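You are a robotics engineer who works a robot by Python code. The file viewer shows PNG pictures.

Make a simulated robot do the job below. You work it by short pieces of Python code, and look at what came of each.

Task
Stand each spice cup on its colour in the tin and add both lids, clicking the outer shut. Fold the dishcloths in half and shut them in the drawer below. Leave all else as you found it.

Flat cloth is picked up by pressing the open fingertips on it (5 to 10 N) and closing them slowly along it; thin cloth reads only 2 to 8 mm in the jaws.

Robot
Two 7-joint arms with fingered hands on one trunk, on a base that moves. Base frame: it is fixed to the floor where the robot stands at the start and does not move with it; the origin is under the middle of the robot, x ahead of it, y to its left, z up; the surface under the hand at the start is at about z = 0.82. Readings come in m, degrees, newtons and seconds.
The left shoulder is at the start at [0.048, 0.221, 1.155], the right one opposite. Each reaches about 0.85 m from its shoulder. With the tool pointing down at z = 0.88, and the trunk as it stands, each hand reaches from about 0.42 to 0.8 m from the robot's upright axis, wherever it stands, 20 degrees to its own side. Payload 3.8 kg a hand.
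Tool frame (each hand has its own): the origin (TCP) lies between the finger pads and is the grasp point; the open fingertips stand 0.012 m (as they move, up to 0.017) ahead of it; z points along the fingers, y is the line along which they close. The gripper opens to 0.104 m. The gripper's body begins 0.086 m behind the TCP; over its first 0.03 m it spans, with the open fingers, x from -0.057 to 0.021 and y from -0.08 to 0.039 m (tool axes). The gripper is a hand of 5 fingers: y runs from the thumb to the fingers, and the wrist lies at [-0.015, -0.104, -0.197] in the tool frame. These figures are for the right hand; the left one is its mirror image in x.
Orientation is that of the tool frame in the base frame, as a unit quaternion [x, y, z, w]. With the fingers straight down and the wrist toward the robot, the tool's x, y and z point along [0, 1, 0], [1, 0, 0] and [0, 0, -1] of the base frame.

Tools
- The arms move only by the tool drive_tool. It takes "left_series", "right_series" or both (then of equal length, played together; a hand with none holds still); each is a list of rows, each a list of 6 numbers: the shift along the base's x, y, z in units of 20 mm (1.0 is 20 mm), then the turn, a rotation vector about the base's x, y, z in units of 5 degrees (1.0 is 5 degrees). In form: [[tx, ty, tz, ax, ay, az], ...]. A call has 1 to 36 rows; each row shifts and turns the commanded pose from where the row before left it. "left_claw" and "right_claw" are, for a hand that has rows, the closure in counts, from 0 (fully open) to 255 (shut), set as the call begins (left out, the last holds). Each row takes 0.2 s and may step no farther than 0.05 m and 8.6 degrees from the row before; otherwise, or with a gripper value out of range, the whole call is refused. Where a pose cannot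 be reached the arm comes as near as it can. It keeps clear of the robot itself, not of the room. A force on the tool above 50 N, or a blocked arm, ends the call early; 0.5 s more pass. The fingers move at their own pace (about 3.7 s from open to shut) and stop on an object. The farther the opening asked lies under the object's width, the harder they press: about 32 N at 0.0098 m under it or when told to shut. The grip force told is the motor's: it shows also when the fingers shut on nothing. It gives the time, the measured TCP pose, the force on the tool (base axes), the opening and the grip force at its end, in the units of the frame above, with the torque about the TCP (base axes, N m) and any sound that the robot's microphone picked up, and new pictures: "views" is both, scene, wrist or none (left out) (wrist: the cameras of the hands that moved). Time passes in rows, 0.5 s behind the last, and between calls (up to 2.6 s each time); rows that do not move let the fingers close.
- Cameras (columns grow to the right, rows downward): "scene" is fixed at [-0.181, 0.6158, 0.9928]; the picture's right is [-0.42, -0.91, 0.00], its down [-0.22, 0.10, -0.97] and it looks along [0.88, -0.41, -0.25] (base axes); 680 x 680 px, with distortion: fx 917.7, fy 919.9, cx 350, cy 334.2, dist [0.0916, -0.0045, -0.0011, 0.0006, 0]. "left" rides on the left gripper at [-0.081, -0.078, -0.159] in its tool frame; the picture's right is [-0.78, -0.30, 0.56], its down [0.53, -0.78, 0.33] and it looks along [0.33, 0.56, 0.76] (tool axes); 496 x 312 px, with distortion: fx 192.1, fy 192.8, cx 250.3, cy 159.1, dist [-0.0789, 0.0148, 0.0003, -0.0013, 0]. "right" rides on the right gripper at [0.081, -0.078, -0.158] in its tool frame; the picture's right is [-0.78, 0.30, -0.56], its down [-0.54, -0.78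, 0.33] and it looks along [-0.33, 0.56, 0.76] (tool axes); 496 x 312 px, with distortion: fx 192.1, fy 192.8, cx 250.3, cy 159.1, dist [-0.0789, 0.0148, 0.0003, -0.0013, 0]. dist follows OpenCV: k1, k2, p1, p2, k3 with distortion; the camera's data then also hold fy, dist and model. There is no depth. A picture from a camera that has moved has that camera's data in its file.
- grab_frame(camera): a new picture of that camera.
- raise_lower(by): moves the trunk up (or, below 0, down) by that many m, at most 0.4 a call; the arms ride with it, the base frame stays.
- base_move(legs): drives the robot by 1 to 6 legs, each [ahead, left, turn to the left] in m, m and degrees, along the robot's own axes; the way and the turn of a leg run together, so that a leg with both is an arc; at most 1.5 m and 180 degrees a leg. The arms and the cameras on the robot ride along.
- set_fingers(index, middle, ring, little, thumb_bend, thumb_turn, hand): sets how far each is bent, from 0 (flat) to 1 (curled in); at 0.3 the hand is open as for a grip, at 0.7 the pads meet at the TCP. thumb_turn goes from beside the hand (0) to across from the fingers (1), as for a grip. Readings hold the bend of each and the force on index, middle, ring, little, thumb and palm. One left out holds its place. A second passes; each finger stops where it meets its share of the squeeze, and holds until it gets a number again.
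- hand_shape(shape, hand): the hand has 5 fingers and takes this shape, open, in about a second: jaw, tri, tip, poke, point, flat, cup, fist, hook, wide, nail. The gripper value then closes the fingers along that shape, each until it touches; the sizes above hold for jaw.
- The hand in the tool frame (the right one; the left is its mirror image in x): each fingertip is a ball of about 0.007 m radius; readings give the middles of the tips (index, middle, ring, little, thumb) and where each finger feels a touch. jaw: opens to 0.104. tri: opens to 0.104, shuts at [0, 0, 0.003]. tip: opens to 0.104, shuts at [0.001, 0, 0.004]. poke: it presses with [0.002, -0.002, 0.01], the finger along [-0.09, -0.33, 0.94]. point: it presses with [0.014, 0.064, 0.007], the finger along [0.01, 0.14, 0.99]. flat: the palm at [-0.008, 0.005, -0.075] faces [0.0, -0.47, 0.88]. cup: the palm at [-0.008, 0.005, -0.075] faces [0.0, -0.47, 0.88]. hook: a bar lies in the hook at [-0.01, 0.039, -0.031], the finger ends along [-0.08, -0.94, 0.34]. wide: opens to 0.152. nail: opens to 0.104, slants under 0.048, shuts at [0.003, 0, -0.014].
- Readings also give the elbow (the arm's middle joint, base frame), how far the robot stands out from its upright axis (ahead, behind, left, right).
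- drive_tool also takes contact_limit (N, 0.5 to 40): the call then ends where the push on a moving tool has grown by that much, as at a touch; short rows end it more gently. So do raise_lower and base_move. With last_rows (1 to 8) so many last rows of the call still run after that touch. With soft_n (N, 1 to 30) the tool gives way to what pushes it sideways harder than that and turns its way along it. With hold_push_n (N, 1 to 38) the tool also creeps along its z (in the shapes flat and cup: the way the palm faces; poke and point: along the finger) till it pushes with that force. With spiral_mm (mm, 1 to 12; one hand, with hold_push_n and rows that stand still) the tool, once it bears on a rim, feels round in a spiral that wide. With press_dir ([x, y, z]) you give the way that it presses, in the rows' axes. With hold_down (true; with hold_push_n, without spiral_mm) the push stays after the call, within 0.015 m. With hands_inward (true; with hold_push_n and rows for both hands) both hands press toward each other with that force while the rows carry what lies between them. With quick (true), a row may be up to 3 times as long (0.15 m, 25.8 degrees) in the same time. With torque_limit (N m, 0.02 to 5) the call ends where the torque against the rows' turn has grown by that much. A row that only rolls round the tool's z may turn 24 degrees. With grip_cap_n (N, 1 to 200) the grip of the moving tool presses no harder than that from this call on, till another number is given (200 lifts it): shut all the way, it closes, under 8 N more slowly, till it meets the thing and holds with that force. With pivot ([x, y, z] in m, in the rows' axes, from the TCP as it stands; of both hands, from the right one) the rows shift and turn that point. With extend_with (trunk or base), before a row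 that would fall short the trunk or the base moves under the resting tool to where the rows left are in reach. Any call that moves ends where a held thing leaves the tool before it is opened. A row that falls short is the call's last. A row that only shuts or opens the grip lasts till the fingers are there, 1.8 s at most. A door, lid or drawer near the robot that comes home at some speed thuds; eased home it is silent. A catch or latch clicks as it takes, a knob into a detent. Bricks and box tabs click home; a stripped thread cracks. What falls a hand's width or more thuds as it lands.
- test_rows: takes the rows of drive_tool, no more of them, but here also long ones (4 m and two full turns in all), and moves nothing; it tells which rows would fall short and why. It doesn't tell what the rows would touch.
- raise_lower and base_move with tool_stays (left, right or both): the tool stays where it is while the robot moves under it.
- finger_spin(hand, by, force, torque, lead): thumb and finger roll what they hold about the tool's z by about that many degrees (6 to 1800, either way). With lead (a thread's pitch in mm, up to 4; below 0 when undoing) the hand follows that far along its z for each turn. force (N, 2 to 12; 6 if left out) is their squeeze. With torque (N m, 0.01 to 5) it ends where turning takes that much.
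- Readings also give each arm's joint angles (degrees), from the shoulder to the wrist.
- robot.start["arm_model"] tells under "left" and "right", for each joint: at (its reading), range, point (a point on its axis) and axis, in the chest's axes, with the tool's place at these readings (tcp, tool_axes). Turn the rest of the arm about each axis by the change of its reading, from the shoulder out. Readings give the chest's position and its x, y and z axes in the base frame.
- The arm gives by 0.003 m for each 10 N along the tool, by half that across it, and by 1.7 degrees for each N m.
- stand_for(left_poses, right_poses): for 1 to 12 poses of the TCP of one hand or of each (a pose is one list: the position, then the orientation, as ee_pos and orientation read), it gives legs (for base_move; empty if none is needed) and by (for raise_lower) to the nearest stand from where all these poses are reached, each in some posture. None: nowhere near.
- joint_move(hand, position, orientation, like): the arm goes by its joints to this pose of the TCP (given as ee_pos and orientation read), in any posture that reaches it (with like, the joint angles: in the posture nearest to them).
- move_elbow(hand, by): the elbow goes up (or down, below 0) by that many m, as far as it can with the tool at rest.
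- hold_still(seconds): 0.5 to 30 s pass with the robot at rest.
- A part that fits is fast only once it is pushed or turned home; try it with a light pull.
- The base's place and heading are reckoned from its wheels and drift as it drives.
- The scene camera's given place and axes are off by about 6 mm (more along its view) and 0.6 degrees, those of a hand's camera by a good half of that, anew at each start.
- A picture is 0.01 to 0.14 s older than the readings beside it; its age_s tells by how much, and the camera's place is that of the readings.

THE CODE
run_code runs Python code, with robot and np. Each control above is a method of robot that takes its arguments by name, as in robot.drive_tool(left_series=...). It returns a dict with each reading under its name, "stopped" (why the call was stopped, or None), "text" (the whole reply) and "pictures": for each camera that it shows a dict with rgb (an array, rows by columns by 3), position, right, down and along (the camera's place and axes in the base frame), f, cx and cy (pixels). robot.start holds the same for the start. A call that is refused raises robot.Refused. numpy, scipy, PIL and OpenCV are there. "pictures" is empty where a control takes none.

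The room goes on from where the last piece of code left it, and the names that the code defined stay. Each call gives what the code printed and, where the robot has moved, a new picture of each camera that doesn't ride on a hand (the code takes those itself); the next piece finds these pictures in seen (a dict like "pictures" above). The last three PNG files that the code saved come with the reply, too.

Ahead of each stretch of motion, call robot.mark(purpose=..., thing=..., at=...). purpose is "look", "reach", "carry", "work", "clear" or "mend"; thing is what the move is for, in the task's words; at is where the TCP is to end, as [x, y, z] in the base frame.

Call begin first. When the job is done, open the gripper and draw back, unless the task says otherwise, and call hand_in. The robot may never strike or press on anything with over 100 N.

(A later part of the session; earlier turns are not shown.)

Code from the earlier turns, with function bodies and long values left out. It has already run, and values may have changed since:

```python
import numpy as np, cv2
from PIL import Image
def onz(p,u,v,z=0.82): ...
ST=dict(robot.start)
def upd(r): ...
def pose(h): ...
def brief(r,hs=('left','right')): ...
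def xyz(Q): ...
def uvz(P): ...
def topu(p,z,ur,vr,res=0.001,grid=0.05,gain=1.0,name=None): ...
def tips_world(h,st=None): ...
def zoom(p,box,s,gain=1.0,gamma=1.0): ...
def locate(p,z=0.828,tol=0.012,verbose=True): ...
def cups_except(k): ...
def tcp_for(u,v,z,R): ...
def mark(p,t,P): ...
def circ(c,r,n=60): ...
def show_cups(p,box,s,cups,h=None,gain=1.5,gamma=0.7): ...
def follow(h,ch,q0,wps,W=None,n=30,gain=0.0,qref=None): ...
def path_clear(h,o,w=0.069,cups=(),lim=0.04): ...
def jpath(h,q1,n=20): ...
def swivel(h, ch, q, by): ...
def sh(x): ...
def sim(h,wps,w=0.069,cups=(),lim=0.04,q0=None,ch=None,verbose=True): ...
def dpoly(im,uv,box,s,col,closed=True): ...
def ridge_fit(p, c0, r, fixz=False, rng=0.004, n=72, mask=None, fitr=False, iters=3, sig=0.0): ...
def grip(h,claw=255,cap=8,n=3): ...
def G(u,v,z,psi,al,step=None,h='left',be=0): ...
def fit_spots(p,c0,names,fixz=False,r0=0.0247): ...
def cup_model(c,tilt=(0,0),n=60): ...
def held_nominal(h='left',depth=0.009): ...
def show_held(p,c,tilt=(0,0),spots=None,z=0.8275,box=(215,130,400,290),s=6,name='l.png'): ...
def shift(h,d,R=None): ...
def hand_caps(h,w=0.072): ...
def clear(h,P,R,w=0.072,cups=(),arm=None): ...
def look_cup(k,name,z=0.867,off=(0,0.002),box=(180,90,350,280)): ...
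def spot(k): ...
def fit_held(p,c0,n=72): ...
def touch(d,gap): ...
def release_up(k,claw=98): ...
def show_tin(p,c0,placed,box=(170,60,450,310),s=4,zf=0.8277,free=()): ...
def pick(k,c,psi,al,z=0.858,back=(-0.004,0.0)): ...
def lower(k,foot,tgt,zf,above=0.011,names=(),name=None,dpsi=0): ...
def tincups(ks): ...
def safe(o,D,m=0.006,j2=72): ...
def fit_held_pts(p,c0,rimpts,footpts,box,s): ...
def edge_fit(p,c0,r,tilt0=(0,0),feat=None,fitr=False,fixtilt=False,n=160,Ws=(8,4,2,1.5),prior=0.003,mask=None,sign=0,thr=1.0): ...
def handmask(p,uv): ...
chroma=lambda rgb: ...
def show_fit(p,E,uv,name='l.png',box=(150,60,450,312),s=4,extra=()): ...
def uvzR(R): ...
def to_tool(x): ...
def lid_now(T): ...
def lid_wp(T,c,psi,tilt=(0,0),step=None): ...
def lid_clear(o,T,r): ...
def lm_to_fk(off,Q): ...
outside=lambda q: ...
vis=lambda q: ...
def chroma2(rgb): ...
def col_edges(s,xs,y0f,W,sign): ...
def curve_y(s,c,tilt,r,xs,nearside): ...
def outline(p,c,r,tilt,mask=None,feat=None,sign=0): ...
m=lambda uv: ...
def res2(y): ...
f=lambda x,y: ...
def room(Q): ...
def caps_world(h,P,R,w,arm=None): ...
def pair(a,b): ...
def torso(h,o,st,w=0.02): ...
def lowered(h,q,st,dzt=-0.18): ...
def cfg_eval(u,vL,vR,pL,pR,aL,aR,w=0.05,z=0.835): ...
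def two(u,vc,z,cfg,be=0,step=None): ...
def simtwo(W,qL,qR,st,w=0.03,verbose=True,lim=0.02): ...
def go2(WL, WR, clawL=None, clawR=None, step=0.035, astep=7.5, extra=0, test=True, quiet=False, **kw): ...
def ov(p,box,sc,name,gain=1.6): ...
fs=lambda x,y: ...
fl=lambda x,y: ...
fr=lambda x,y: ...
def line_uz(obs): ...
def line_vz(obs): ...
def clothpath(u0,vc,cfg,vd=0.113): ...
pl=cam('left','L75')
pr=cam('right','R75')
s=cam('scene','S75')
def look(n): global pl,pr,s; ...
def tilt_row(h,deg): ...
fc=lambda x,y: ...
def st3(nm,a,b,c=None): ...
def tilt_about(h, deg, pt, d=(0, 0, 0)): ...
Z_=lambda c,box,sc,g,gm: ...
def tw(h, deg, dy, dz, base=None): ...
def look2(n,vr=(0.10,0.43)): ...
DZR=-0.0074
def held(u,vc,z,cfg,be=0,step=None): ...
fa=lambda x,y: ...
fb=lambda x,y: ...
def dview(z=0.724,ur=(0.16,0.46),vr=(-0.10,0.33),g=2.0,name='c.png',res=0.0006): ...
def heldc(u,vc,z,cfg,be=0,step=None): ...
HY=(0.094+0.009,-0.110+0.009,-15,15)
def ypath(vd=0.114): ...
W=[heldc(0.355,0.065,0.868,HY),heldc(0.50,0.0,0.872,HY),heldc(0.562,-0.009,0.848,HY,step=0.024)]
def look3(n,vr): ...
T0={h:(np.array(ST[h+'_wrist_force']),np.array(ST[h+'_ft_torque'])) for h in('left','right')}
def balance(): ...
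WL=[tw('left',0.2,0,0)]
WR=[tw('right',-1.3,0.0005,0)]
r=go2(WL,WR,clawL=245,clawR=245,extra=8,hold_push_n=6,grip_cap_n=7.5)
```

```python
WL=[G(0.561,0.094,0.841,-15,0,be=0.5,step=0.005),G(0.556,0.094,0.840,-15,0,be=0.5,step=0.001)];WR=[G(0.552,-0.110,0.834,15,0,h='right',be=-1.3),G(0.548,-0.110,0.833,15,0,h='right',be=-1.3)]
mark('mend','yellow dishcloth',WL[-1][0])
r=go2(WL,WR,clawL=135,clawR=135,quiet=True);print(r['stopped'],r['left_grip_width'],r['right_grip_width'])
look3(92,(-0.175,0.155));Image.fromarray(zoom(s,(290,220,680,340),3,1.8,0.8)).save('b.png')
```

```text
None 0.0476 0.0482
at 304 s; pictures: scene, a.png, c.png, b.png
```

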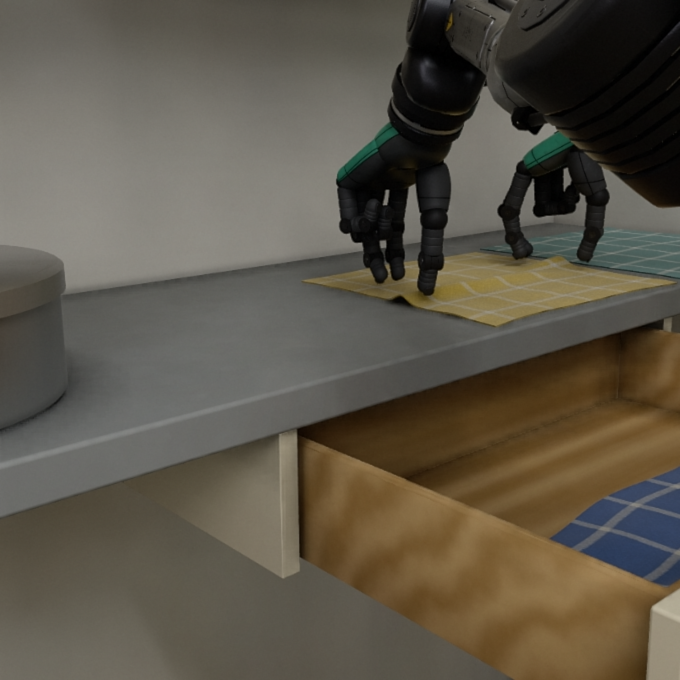

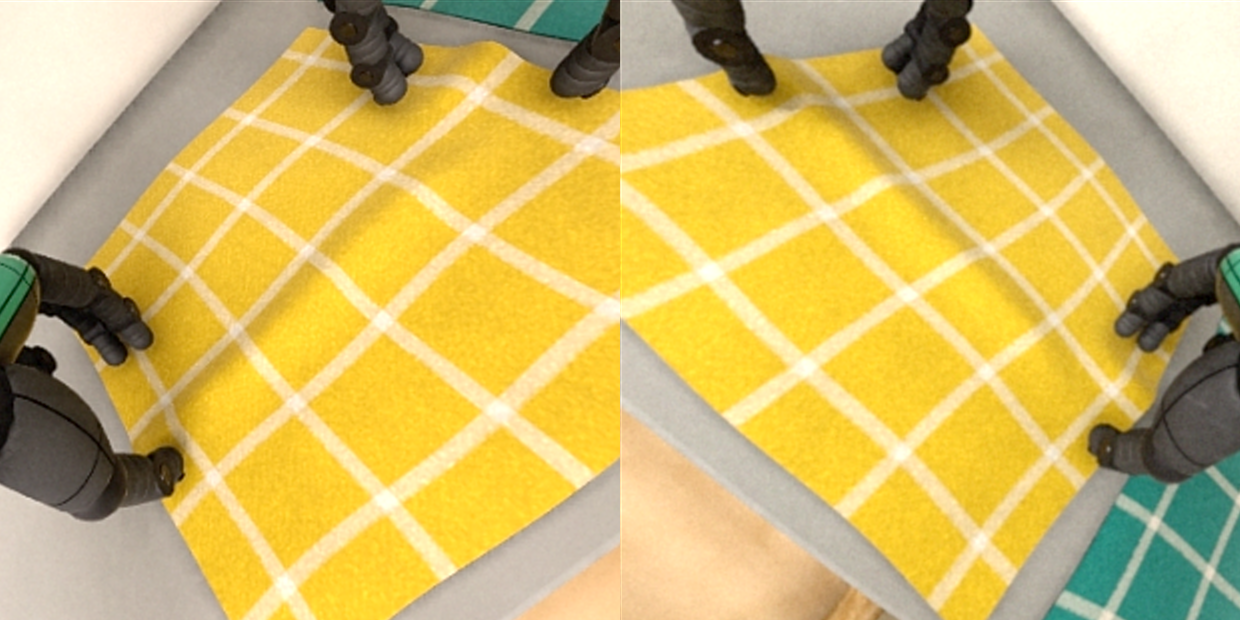

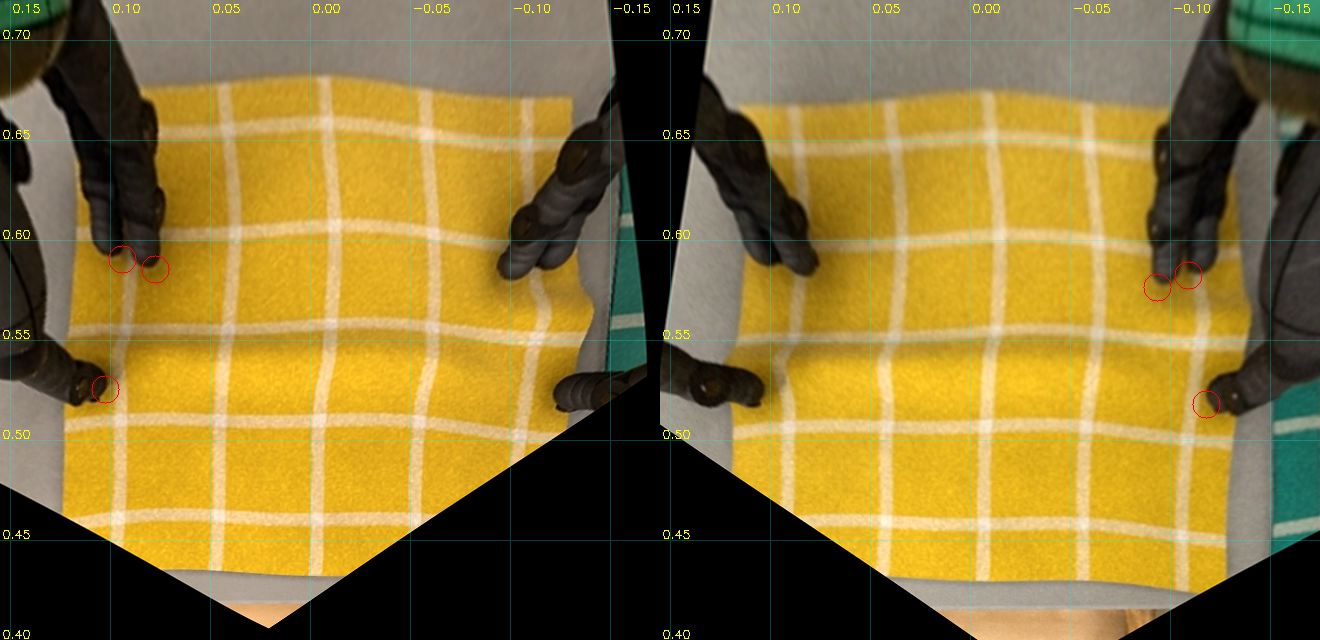

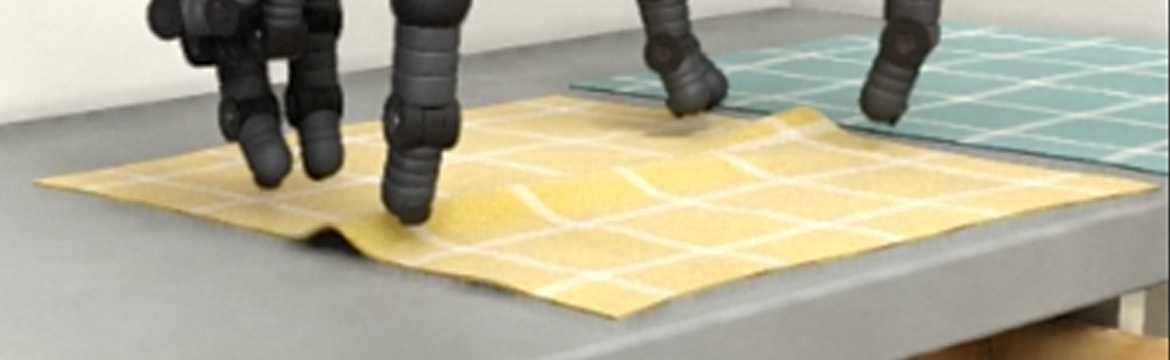

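```python
T0={h:(np.array(ST[h+'_wrist_force']),np.array(ST[h+'_ft_torque'])) for h in('left','right')}
mark('work','yellow dishcloth',pose('left')[0]-np.array([0,0,0.008]))
r=go2([shift('left',[0,0,-0.005])],[shift('right',[0,0,-0.005])],step=0.006,extra=4,hold_push_n=6,quiet=True);balance()
look(93);Image.fromarray(zoom(s,(290,220,680,340),3,1.8,0.8)).save('b.png')
```

```text
left push 5.7 lever toward fingers 0.022 half span 0.031
right push 6.5 lever toward fingers -0.000 half span 0.031
at 305 s; pictures: scene, a.png, b.png
```

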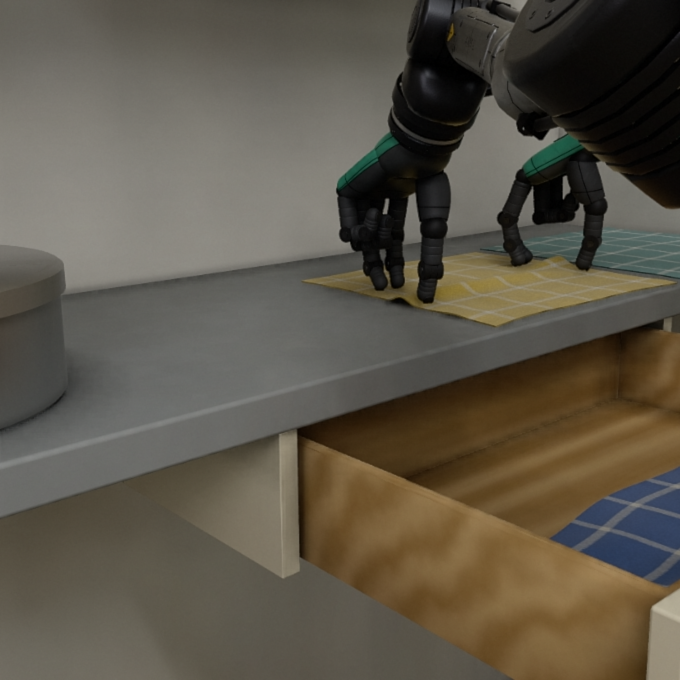

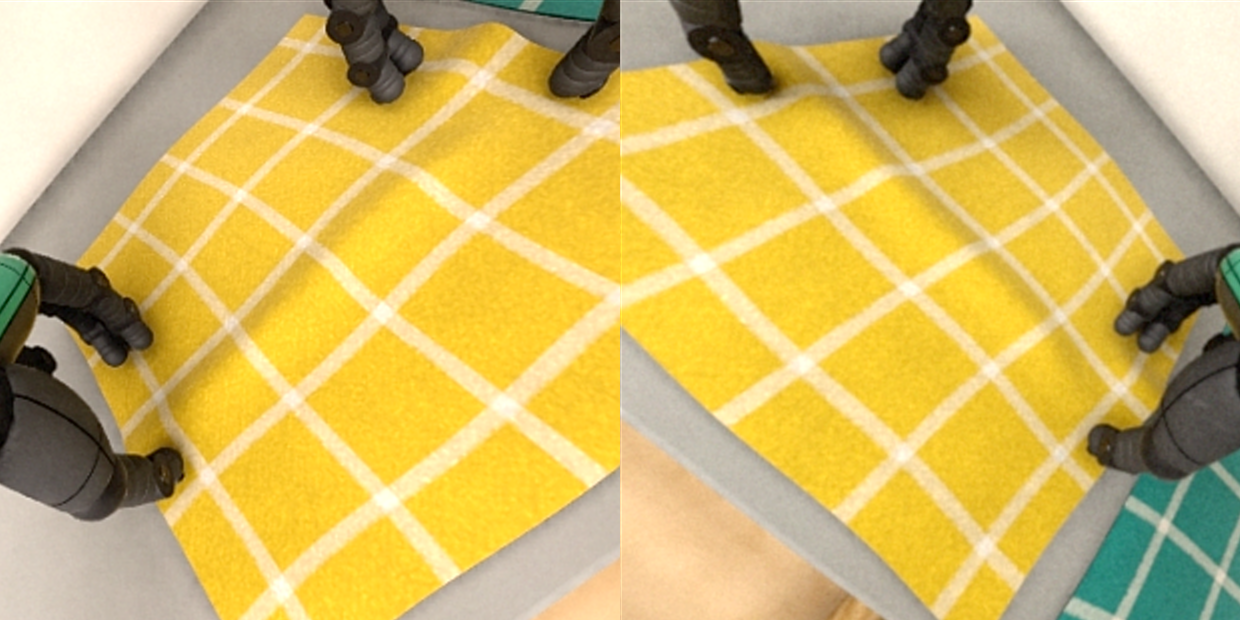

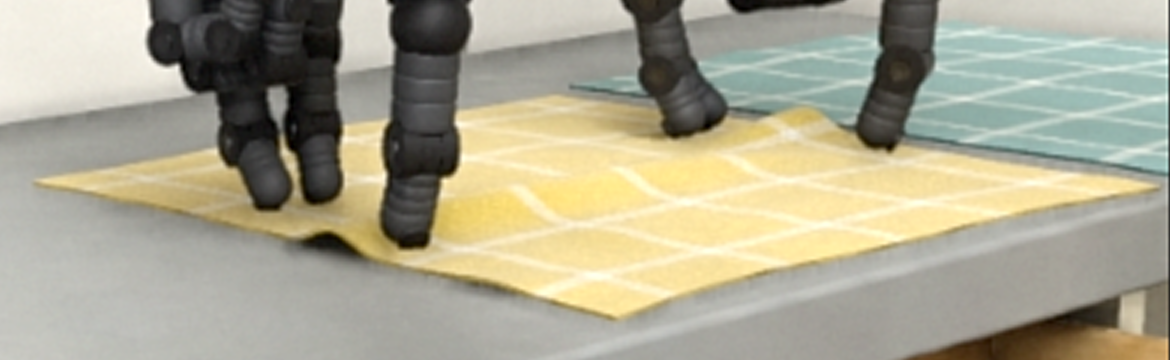

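```python
WL=[tw('left',0.7,-0.003,0)+(0.004,),tw('left',2.0,-0.012,0)+(0.0018,)];WR=[tw('right',0.2,-0.001,0),tw('right',1.5,-0.005,0)]
r=go2(WL,WR,clawL=245,clawR=245,extra=3,hold_push_n=6,grip_cap_n=7.5);balance()
print(ST['left_fingertips'],ST['right_fingertips'])
look3(94,(-0.175,0.155));Image.fromarray(zoom(s,(290,220,680,340),3,1.8,0.8)).save('b.png')
```

```text
t 307.7 stopped None
left [0.498, 0.2432, 0.8369] [0.702, 0.712, 0.017, 0.019] F [3.1, 0.1, 6.9] T [-0.01, 0.01, 0.03] w 0.0019 gf 3.0 ff [0.1, 0.0, 0.1, 0.1, 0.0, 0.1] j [60.0, 2.6, -47.3, 63.3, 20.3, -64.7, 27.5] elb [0.08, 0.376, 0.99]
right [0.5522, 0.0428, 0.8272] [0.493, 0.87, 0.002, 0.001] F [-4.0, -1.6, 6.6] T [0.03, -0.02, -0.01] w 0.015 gf 7.6 ff [0.0, 0.0, 0.0, 0.0, 0.0, 0.0] j [46.6, 23.9, -20.3, 74.5, 34.4, -68.7, -3.3] elb [0.1791, -0.1601, 0.9593]
left joints allow a turn about the tool's z of: [60.0, -60.0] | right joints allow a turn about the tool's z of: [110.0, -60.0] | stops so far: 1
left uvz [0.5457 0.0965 0.8369] elbow [0.1805 0.3394 0.99  ] err [ 0.5065 -1.0708  0.6105]
right uvz [ 0.5426 -0.1111  0.8272] elbow [ 0.128  -0.2033  0.9593] err [-1.3611  0.2001 -1.0008]
left push 6.6 lever toward fingers -0.003 half span 0.008
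right push 7.1 lever toward fingers -0.004 half span 0.014
[[-0.0092, 0.0002, 0.0031], [0.009, 0.0022, 0.0034], [0.0246, -0.0051, -0.0639], [0.0374, -0.0063, -0.0707], [-0.001, -0.0144, 0.0028]] [[0.0077, 0.0105, 0.0033], [-0.0091, 0.0111, 0.0025], [-0.025, -0.0047, -0.0652], [-0.0362, -0.0056, -0.0707], [0.0008, -0.0116, 0.0009]]
at 308 s; pictures: scene, a.png, c.png, b.png
```

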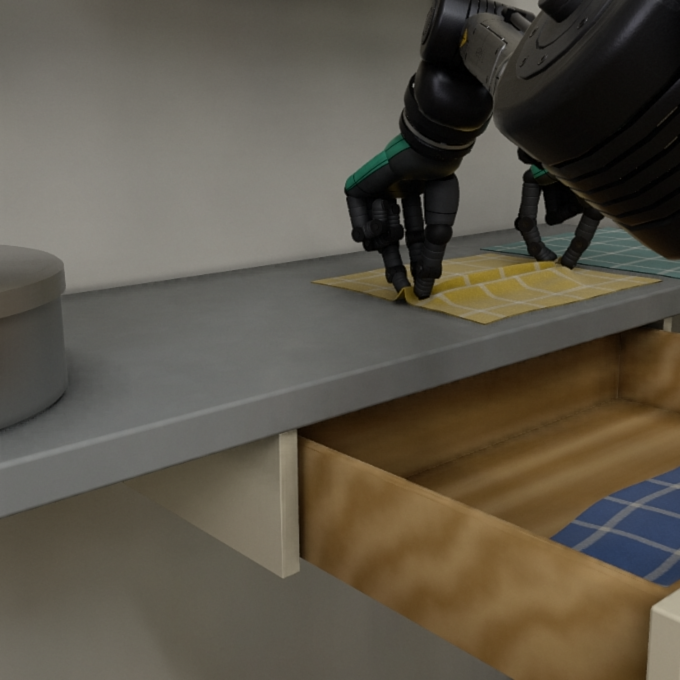

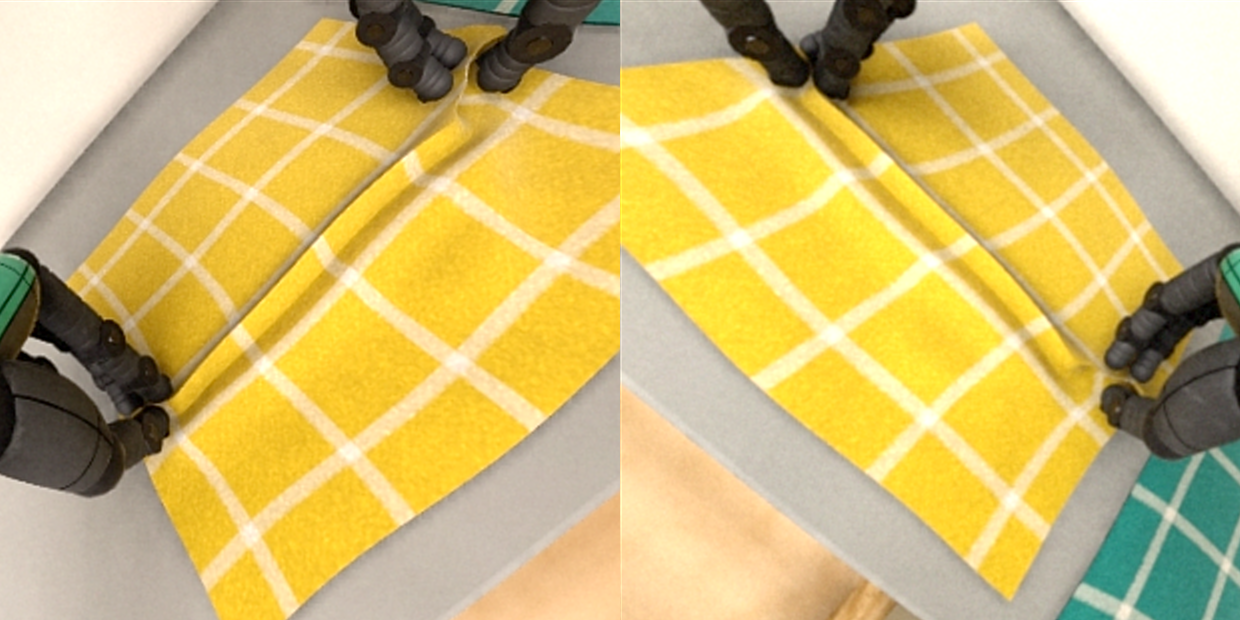

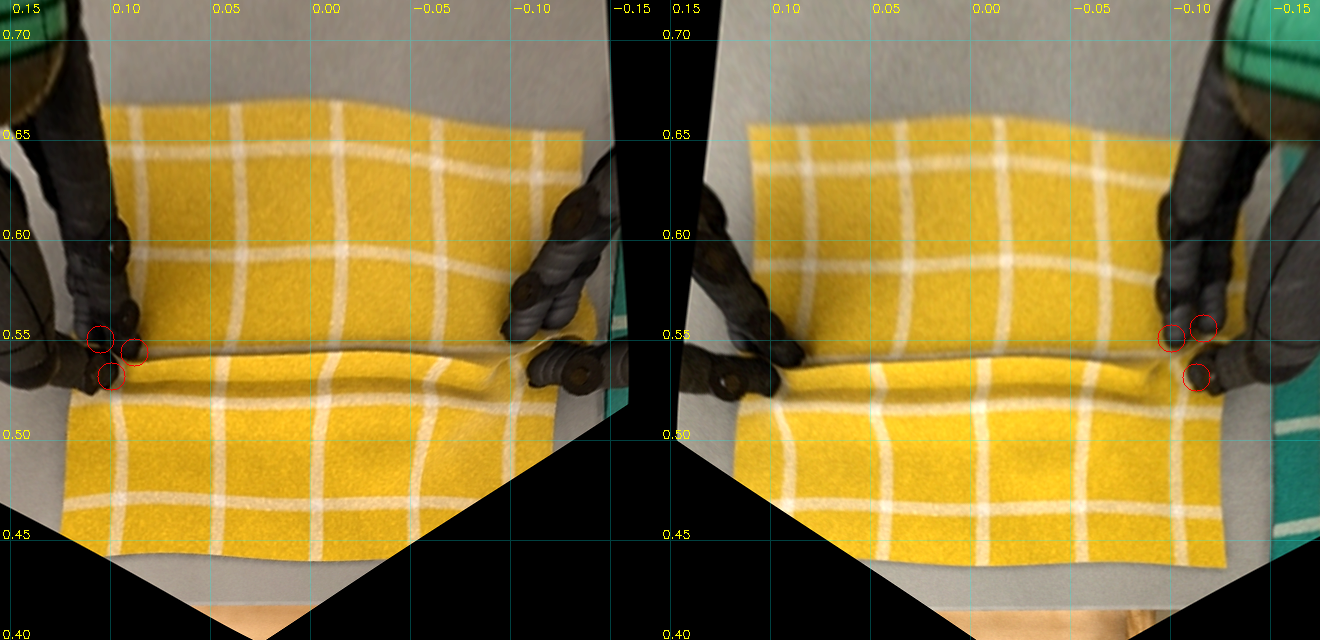

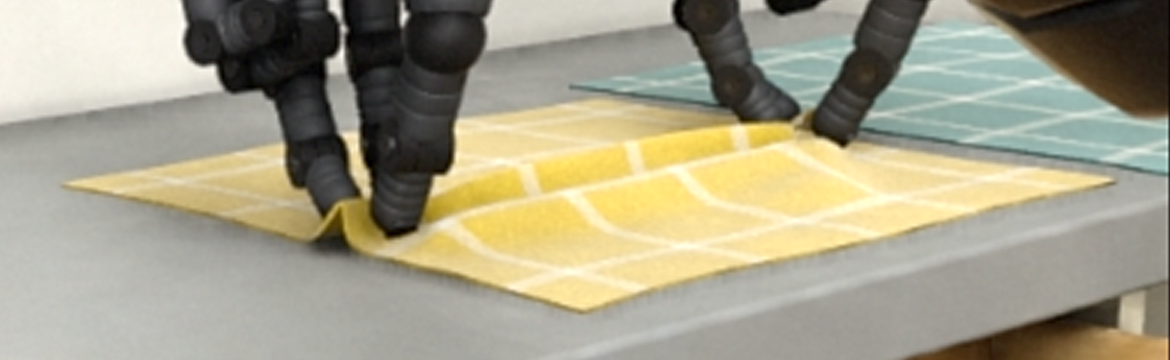

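```python
mark('work','yellow dishcloth',pose('left')[0]+xyz([-0.005,0,0.04]))
WL=[shift('left',[0,0,0.002])+(0.0007,),shift('left',[0,0,0.012])+(0.004,),shift('left',[-0.004,0,0.04])+(0.01,)];WR=[shift('right',[0,0,0.002]),shift('right',[0,0,0.012]),shift('right',[-0.004,0,0.04])]
r=go2(WL,WR,clawL=255,clawR=255,grip_cap_n=6.5)
print(ST['left_fingertips'],ST['right_fingertips'])
look(95);Image.fromarray(zoom(s,(290,200,680,340),3,1.8,0.8)).save('b.png')
```

```text
t 310.0 stopped None
left [0.4934, 0.2431, 0.8705] [0.701, 0.712, 0.016, 0.015] F [0.3, -0.8, -0.2] T [0.01, -0.01, 0.02] w 0.0 gf 6.5 ff [0.0, 0.1, 0.0, 0.0, 0.0, 0.0] j [61.5, 3.3, -46.1, 67.9, 21.1, -70.4, 27.6] elb [0.083, 0.381, 0.9961]
right [0.5495, 0.0409, 0.8624] [0.493, 0.87, 0.0, 0.001] F [-1.0, 0.3, -0.9] T [0.08, -0.13, -0.01] w 0.0086 gf 7.1 ff [0.1, 0.1, 0.0, 0.0, 0.0, 0.1] j [48.2, 25.1, -19.6, 78.6, 35.0, -73.8, -1.8] elb [0.184, -0.1649, 0.9659]
left joints allow a turn about the tool's z of: [60.0, -60.0] | right joints allow a turn about the tool's z of: [110.0, -60.0] | stops so far: 1
left uvz [0.5413 0.0977 0.8705] elbow [0.1848 0.3434 0.9961] err [-0.4494  1.1718 -6.4   ]
right uvz [ 0.5395 -0.1121  0.8624] elbow [ 0.1314 -0.2092  0.9659] err [ 0.8809 -1.0822 -4.8   ]
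[[-0.0078, -0.0013, 0.0031], [0.0085, -0.0004, 0.0032], [0.0241, -0.0044, -0.0645], [0.0374, -0.0063, -0.0707], [-0.0007, -0.0128, 0.0031]] [[0.0076, 0.0077, 0.0028], [-0.0085, 0.0087, 0.0021], [-0.0243, -0.0044, -0.0651], [-0.0362, -0.0056, -0.0707], [0.0006, -0.0086, 0.0007]]
at 310 s; pictures: scene, a.png, b.png
```

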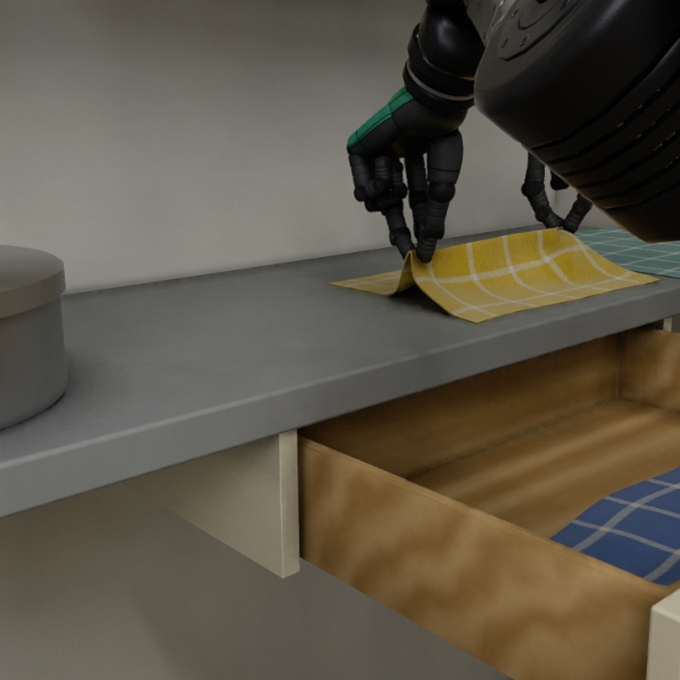

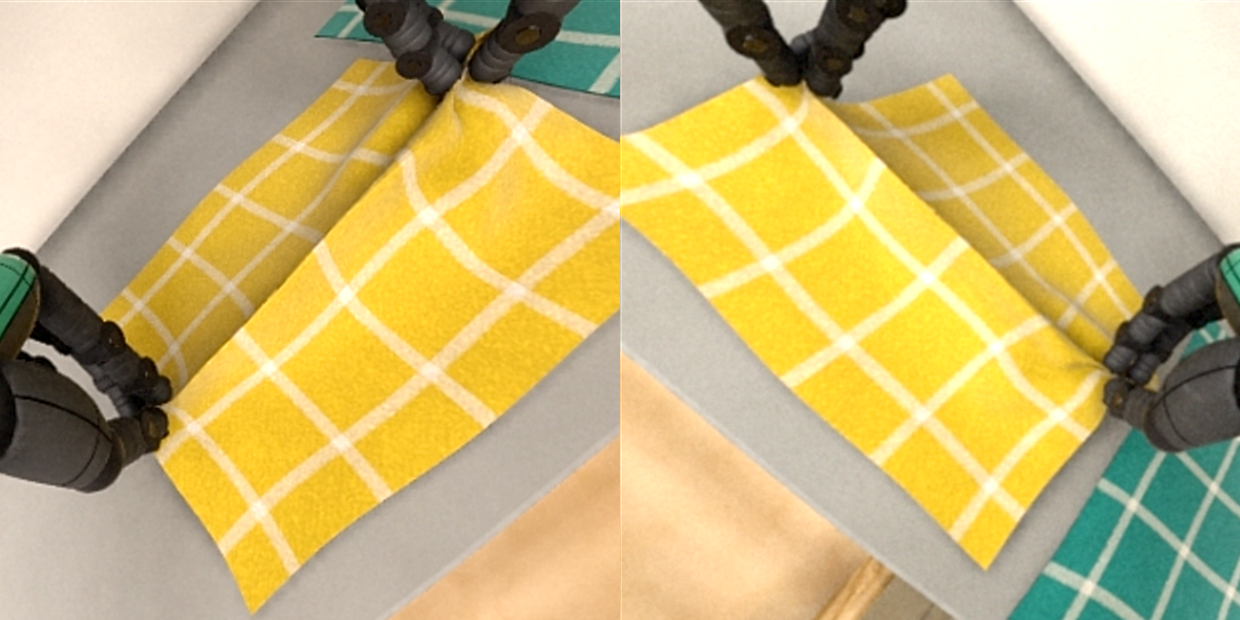

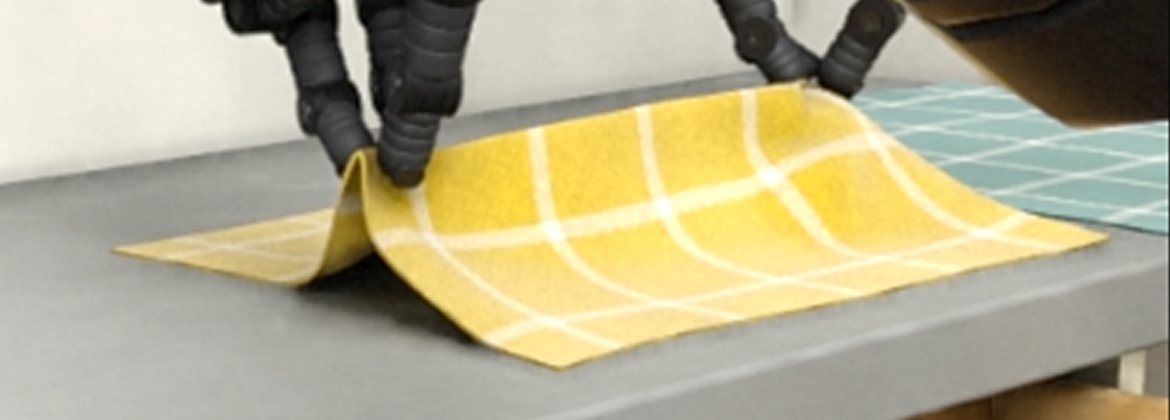

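```python
HY2=(0.0977+0.008,-0.1121+0.008,-15,15)
W=[heldc(0.525,-0.008,0.915,HY2,step=0.02),heldc(0.48,0.0,0.962,HY2,step=0.025),heldc(0.42,0.05,0.968,HY2,step=0.03),heldc(0.35,0.10,0.925,HY2,be=-6,step=0.03),heldc(0.285,0.11,0.882,HY2,be=-13,step=0.026)]
LAYY=[heldc(u,0.11,z,HY2,be=b) for u,z,b in((0.25,0.862,-18),(0.247,0.845,-18),(0.275,0.835,-15),(0.305,0.808,-9),(0.33,0.772,-3),(0.35,0.737,0),(0.36,0.745,2),(0.355,0.79,2),(0.36,0.86,0))]
out=simtwo(W+LAYY,ST['left_joint angles'],ST['right_joint angles'],None,w=0.008,verbose=True,lim=0.04)
go2([w[0] for w in W+LAYY[:6]],[w[1] for w in W+LAYY[:6]],test='only')
```

```text
wp 0 [ 65.   3. -44.  73.  24. -80.  28.] elb [0.19 0.34 1.01] err 0.0001
  wp 1 [ 63.   7. -43.  87.  25. -91.  31.] elb [0.19 0.36 1.01] err 0.0001
  wp 2 [ 56.  17. -39. 108.  28. -99.  33.] elb [0.16 0.41 0.98] err 0.0000
  wp 3 [  44.   26.  -36.  122.   32. -103.   35.] elb [0.12 0.46 0.95] err 0.0000
  wp 4 [  35.   30.  -37.  130.   33. -106.   38.] elb [0.08 0.48 0.93] err 0.0000
  wp 5 [  32.   31.  -39.  132.   33. -109.   40.] elb [0.06 0.48 0.92] err 0.0000
  wp 6 [  30.   32.  -40.  132.   31. -106.   40.] elb [0.05 0.49 0.92] err 0.0000
  wp 7 [  30.   32.  -40.  128.   29. -101.   38.] elb [0.06 0.49 0.92] err 0.0000
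  wp 8 [ 28.  34. -41. 124.  24. -90.  37.] elb [0.04 0.49 0.92] err 0.0000
  wp 9 [ 24.  35. -42. 119.  18. -77.  37.] elb [0.03 0.5  0.92] err 0.0000
  wp 10 [ 23.  34. -43. 113.  14. -68.  36.] elb [0.02 0.49 0.91] err 0.0000
  wp 11 [ 23.  34. -43. 113.  13. -67.  36.] elb [0.03 0.49 0.91] err 0.0000
  wp 12 [ 26.  35. -41. 119.  17. -74.  36.] elb [0.03 0.5  0.92] err 0.0000
  wp 13 [ 34.  33. -38. 123.  24. -87.  35.] elb [0.07 0.49 0.93] err 0.0000
   {'counter': (0.0139, 'ring', 119), 'dfloor': (0.01, 'thumb', 109)}
  left err 0.0001 j2max 35 j2min 3 j4 68..132 j6min -109 {'counter': (0.0139, 'ring', 119), 'dfloor': (0.01, 'thumb', 109)} torso (0.288, 'forearm', array([0.16, 0.32, 1.02]))
  wp 0 [ 50.  27. -18.  85.  36. -81.   1.] elb [ 0.13 -0.22  0.97] err 0.0000
  wp 1 [ 47.  30. -16.  99.  38. -91.   6.] elb [ 0.12 -0.23  0.97] err 0.0000
  wp 2 [ 42.  29. -17. 115.  36. -98.  16.] elb [ 0.1  -0.23  0.95] err 0.0000
  wp 3 [  35.   27.  -24.  125.   31. -104.   25.] elb [ 0.08 -0.22  0.93] err 0.0000
  wp 4 [  26.   29.  -27.  131.   29. -107.   29.] elb [ 0.05 -0.22  0.91] err 0.0000
  wp 5 [  23.   30.  -29.  134.   30. -109.   31.] elb [ 0.03 -0.23  0.91] err 0.0000
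  wp 6 [  20.   31.  -29.  133.   28. -106.   31.] elb [ 0.02 -0.23  0.91] err 0.0000
  wp 7 [  21.   31.  -29.  129.   27. -101.   29.] elb [ 0.02 -0.23  0.91] err 0.0000
  wp 8 [ 18.  32. -30. 125.  22. -89.  27.] elb [ 0.01 -0.23  0.91] err 0.0000
  wp 9 [ 15.  32. -31. 120.  17. -76.  27.] elb [-0.01 -0.24  0.9 ] err 0.0000
  wp 10 [ 14.  31. -32. 114.  14. -66.  26.] elb [-0.01 -0.23  0.9 ] err 0.0000
  wp 11 [ 14.  31. -32. 114.  14. -65.  26.] elb [-0.01 -0.23  0.9 ] err 0.0000
  wp 12 [ 16.  32. -30. 120.  17. -73.  26.] elb [-0.   -0.24  0.9 ] err 0.0000
  wp 13 [ 25.  30. -28. 124.  23. -86.  26.] elb [ 0.04 -0.23  0.91] err 0.0000
   {'counter': (0.0141, 'ring', 119), 'dfloor': (0.0026, 'thumb', 109)}
  right err 0.0000 j2max 32 j2min 25 j4 79..134 j6min -109 {'counter': (0.0141, 'ring', 119), 'dfloor': (0.0026, 'thumb', 109)} torso (0.293, 'forearm', array([ 0.13, -0.11,  0.99]))
  pair (0.012, 'camera', 'camera')
test ok 27
at 310 s; pictures: scene
```

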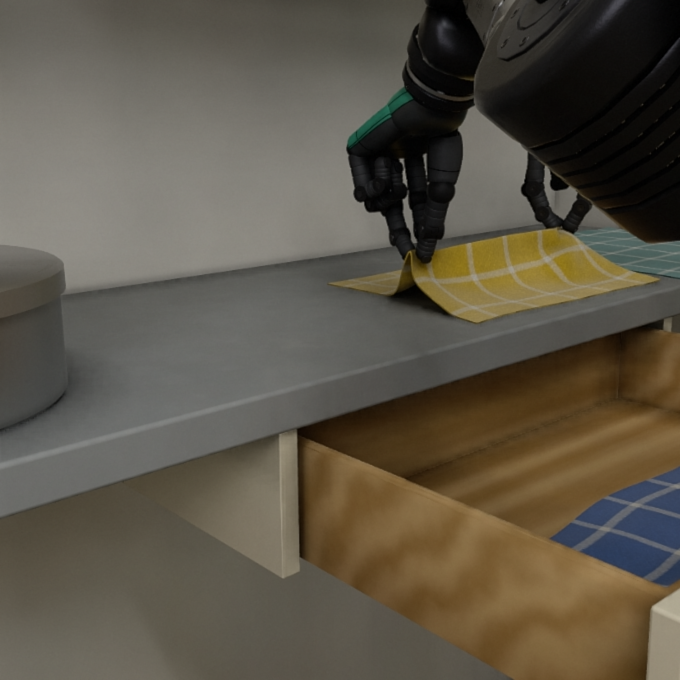

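```python
W[-1]=heldc(0.262,0.11,0.875,HY2,be=-13,step=0.024)
mark('carry','yellow dishcloth',heldc(0.35,0.11,0.737,HY2)[0][0])
r=go2([w[0] for w in W],[w[1] for w in W])
look(96)
```

```text
t 314.4 stopped None
left [0.1928, 0.2787, 0.8792] [0.694, 0.71, -0.083, -0.08] F [0.6, -1.2, -0.2] T [0.06, 0.02, 0.01] w 0.0 gf 6.4 ff [0.0, 0.0, 0.0, 0.1, 0.1, 0.0] j [39.5, 38.6, -44.7, 133.8, 37.9, -102.3, 47.6] elb [-0.0632, 0.516, 0.959]
right [0.2496, 0.078, 0.8716] [0.486, 0.866, -0.098, -0.055] F [-0.6, 0.3, -0.2] T [0.09, -0.06, -0.01] w 0.0085 gf 6.3 ff [0.1, 0.0, 0.1, 0.0, 0.0, 0.0] j [22.2, 30.6, -27.1, 135.9, 28.6, -106.3, 30.6] elb [0.0879, -0.215, 0.9091]
left joints allow a turn about the tool's z of: [230.0, -110.0] | right joints allow a turn about the tool's z of: [20.0, -220.0] | stops so far: 1
left uvz [0.2622 0.2148 0.8792] elbow [0.0815 0.5134 0.959 ] err [-0.7178 -0.7064  0.3025]
right uvz [0.2614 0.0062 0.8716] elbow [ 0.0252 -0.2309  0.9091] err [-0.4385  0.0464  0.1025]
at 314 s; pictures: scene, a.png
```

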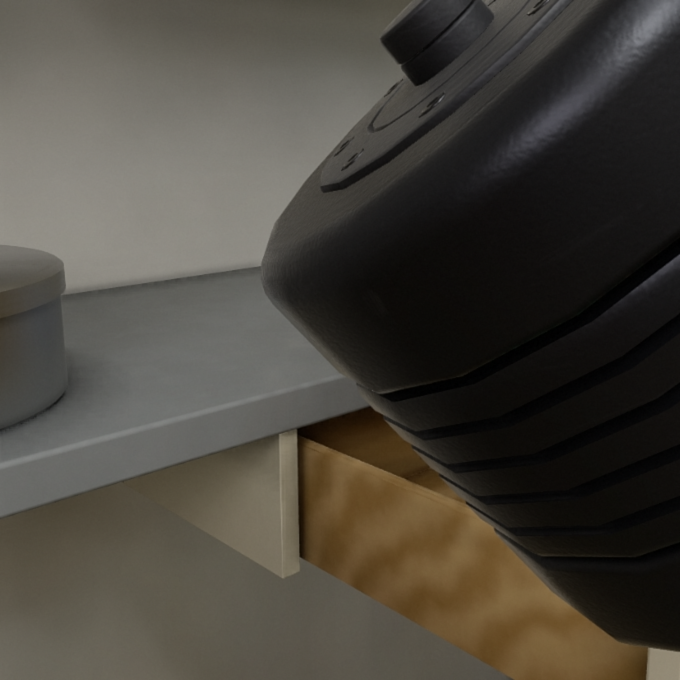

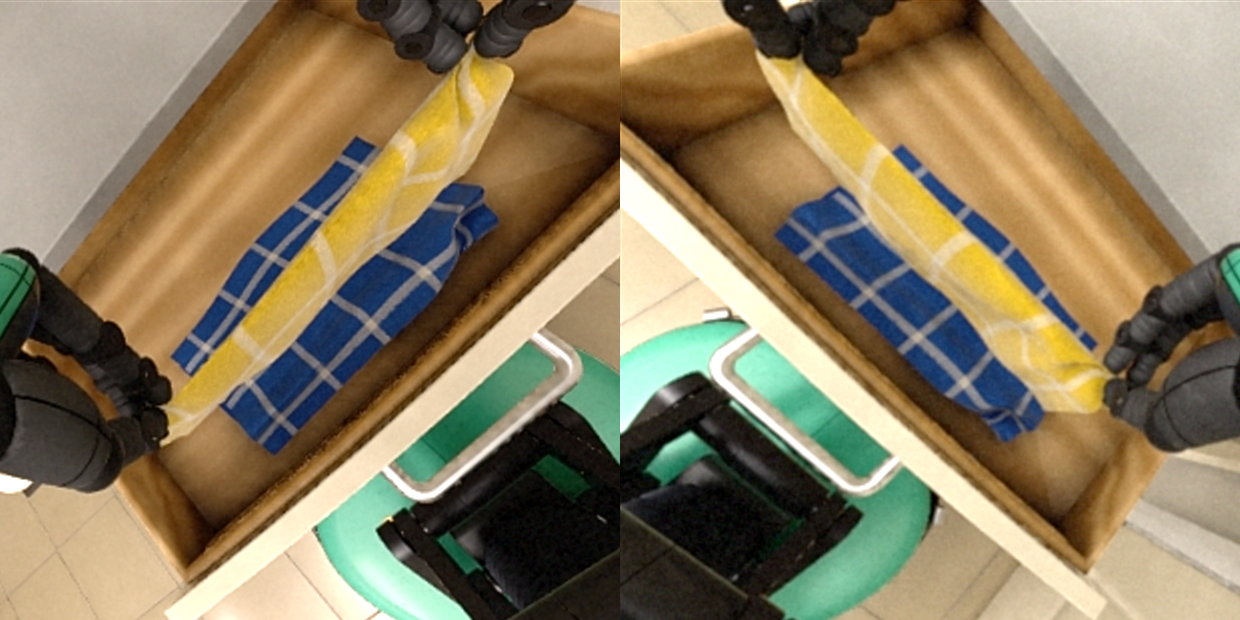

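```python
print([uvz(onz(pl,*fa(*a),0.772)) for a in((215,410),(270,352),(335,290),(425,210),(480,150))])
LAYY=[heldc(u,0.11,z,HY2,be=b,step=0.018) for u,z,b in((0.243,0.858,-14),(0.242,0.840,-14),(0.272,0.832,-13),(0.303,0.809,-9),(0.331,0.773,-4),(0.354,0.737,-1))]
out=simtwo(LAYY,ST['left_joint angles'],ST['right_joint angles'],None,w=0.008,verbose=False,lim=0.04)
r=go2([w[0] for w in LAYY],[w[1] for w in LAYY])
look(97);dview()
```

```text
[array([0.25  , 0.2237, 0.772 ]), array([0.2519, 0.1659, 0.772 ]), array([0.2502, 0.1061, 0.772 ]), array([0.2445, 0.0325, 0.772 ]), array([ 0.2456, -0.0157,  0.772 ])]
  left err 0.0000 j2max 41 j2min 38 j4 112..136 j6min -102 {'counter': (0.0142, 'ring', 59), 'dfloor': (0.0102, 'thumb', 59)} torso (0.274, 'camera', array([0.18, 0.14, 1.03]))
  right err 0.0000 j2max 33 j2min 30 j4 112..138 j6min -106 {'counter': (0.0152, 'ring', 59), 'dfloor': (0.0028, 'thumb', 59)} torso (0.277, 'camera', array([0.18, 0.08, 1.03]))
  pair (0.018, 'camera', 'camera')
t 319.9 stopped None
left [0.281, 0.3055, 0.7411] [0.702, 0.712, -0.004, -0.006] F [0.3, -0.7, 0.1] T [0.02, -0.01, 0.01] w 0.0 gf 6.6 ff [0.0, 0.1, 0.1, 0.1, 0.0, 0.0] j [31.4, 38.3, -52.3, 111.8, 17.9, -66.8, 42.9] elb [-0.092, 0.505, 0.937]
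right [0.3373, 0.1037, 0.7329] [0.493, 0.87, -0.009, -0.006] F [-0.8, 0.1, -0.7] T [0.08, -0.13, 0.0] w 0.0085 gf 6.3 ff [0.1, 0.0, 0.0, 0.0, 0.0, 0.1] j [15.2, 29.9, -31.9, 112.2, 15.2, -67.9, 25.2] elb [0.0569, -0.2191, 0.897]
left joints allow a turn about the tool's z of: [210.0, -90.0] | right joints allow a turn about the tool's z of: [100.0, -200.0] | stops so far: 1
left uvz [0.3543 0.2162 0.7411] elbow [0.0508 0.5108 0.937 ] err [0.2543 0.5294 0.1006]
right uvz [0.3528 0.0067 0.7329] elbow [-0.0057 -0.2263  0.897 ] err [-0.2503  0.7923 -0.6994]
at 320 s; pictures: scene, a.png, c.png
```

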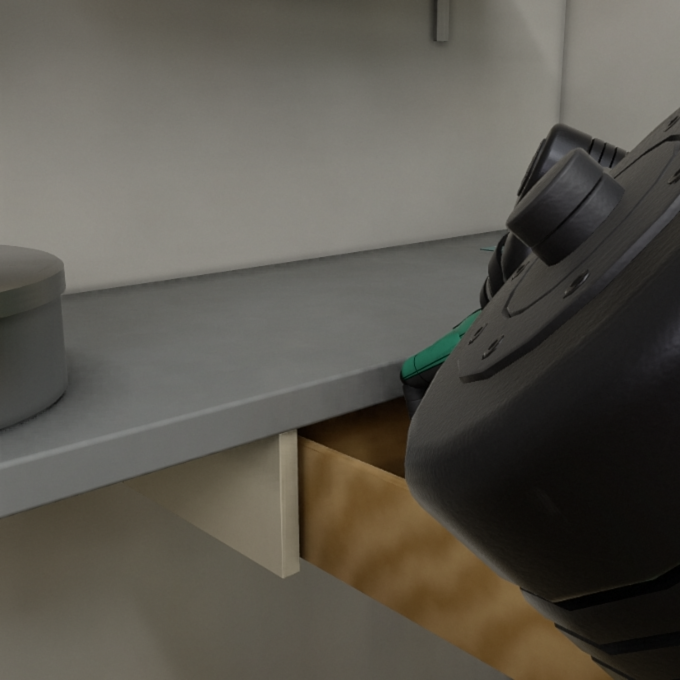

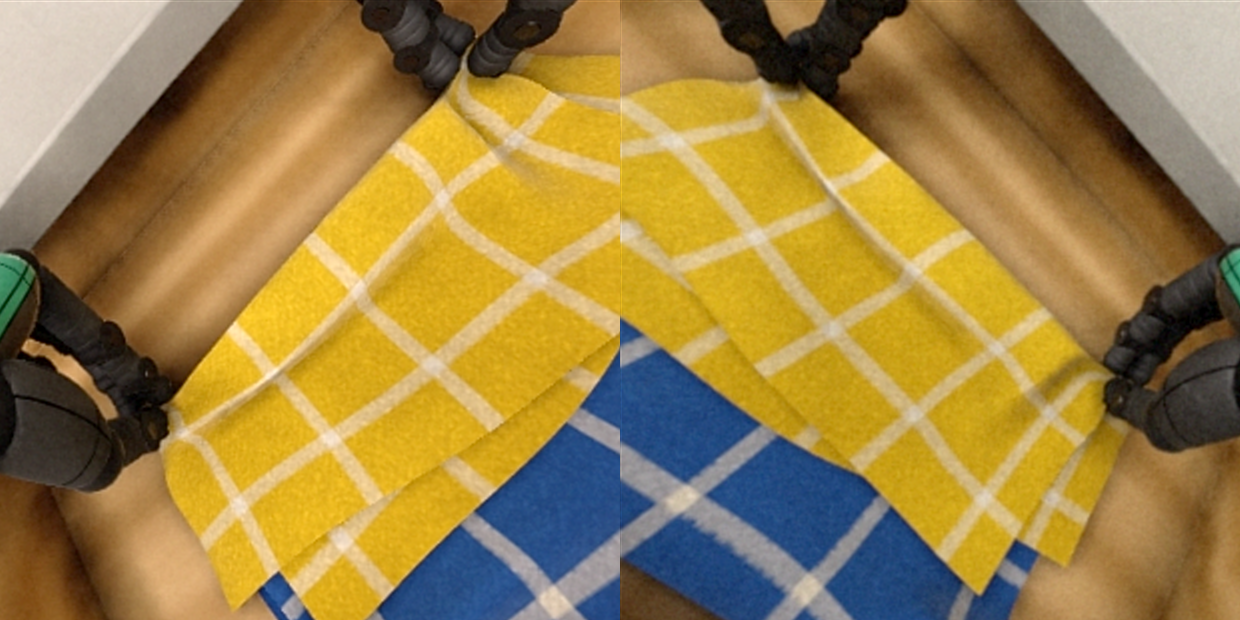

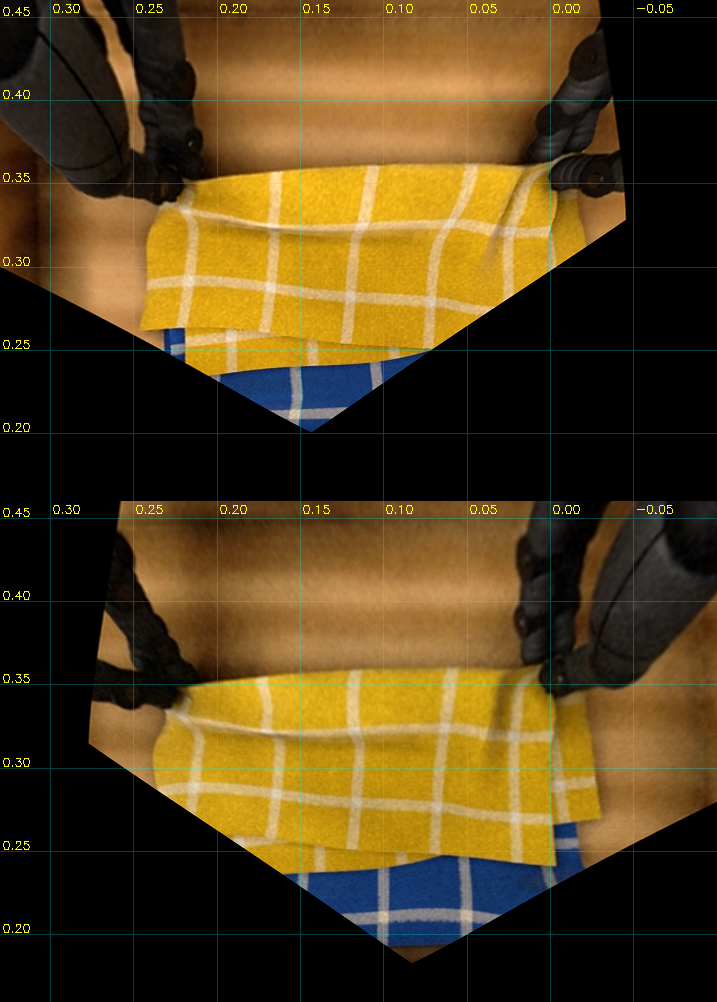

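```python
WL=[G(0.357,0.216,0.737,-15,0,be=0,step=0.001),G(0.360,0.216,0.75,-15,0,be=1,step=0.007),G(0.345,0.216,0.772,-15,0,be=3,step=0.015),G(0.305,0.214,0.772,-15,0,be=4,step=0.02)]
WR=[G(0.356,0.0065,0.737+DZR,15,0,h='right',be=0),G(0.359,0.0065,0.75+DZR,15,0,h='right',be=1),G(0.345,0.01,0.772+DZR,17,0,h='right',be=3),G(0.305,0.02,0.772+DZR,19,0,h='right',be=4)]
out=simtwo(list(zip(WL,WR)),ST['left_joint angles'],ST['right_joint angles'],None,w=0.024,verbose=False,lim=0.04)
mark('mend','yellow dishcloth',WL[-1][0])
r=go2(WL,WR,clawL=196,clawR=196)
def dview(z=0.73,ur=(0.16,0.46),vr=(-0.10,0.33),g=2.0,name='c.png',res=0.0006):
    ims=[]
    for p_,h,dz in((pl,'left',-0.005),(pr,'right',-0.008)):
        im=topu(p_,z+dz,ur,vr,res=res,grid=0.05,gain=g)
        for t in uvz(tips_world(h))[[0,1,4]]:cv2.circle(im,(int((vr[1]-t[1])/res),int((ur[1]-t[0])/res)),int(0.007/res),(255,0,0),1)
        ims.append(im)
    Image.fromarray(np.vstack(ims)).save(name)
look(98);dview()
```

```text
left err 0.0000 j2max 45 j2min 38 j4 112..127 j6min -69 {'counter': (0.0128, 'ring', 9), 'dfloor': (0.01, 'thumb', 9)} torso (0.284, 'forearm', array([0.16, 0.32, 0.96]))
  right err 0.0000 j2max 35 j2min 30 j4 112..127 j6min -68 {'counter': (0.013, 'ring', 14), 'dfloor': (0.0024, 'index', 0)} torso (0.282, 'forearm', array([ 0.09, -0.13,  0.93]))
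  pair (0.039, 'camera', 'camera')
t 322.6 stopped None
left [0.234, 0.2897, 0.7766] [0.701, 0.712, 0.024, 0.024] F [0.1, -0.1, -0.1] T [0.02, -0.01, 0.0] w 0.0249 gf 0.0 ff [0.0, 0.0, 0.1, 0.0, 0.1, 0.1] j [24.3, 44.4, -51.0, 127.0, 10.6, -69.6, 49.1] elb [-0.1299, 0.5201, 0.9429]
right [0.2873, 0.1024, 0.7695] [0.463, 0.886, 0.035, 0.016] F [-0.4, -0.8, -0.5] T [0.12, -0.07, 0.03] w 0.0237 gf 0.0 ff [0.0, 0.0, 0.0, 0.0, 0.0, 0.0] j [6.1, 35.3, -30.5, 127.1, 11.9, -66.3, 27.3] elb [0.0249, -0.253, 0.905]
left joints allow a turn about the tool's z of: [230.0, -90.0] | right joints allow a turn about the tool's z of: [100.0, -230.0] | stops so far: 1
left uvz [0.3048 0.214  0.7766] elbow [0.0185 0.5358 0.9429] err [ 0.0569 -0.0938  0.6097]
right uvz [0.3044 0.0192 0.7695] elbow [-0.0458 -0.2501  0.905 ] err [-0.3404 -0.6666  0.9097]
at 323 s; pictures: scene, a.png, c.png
```

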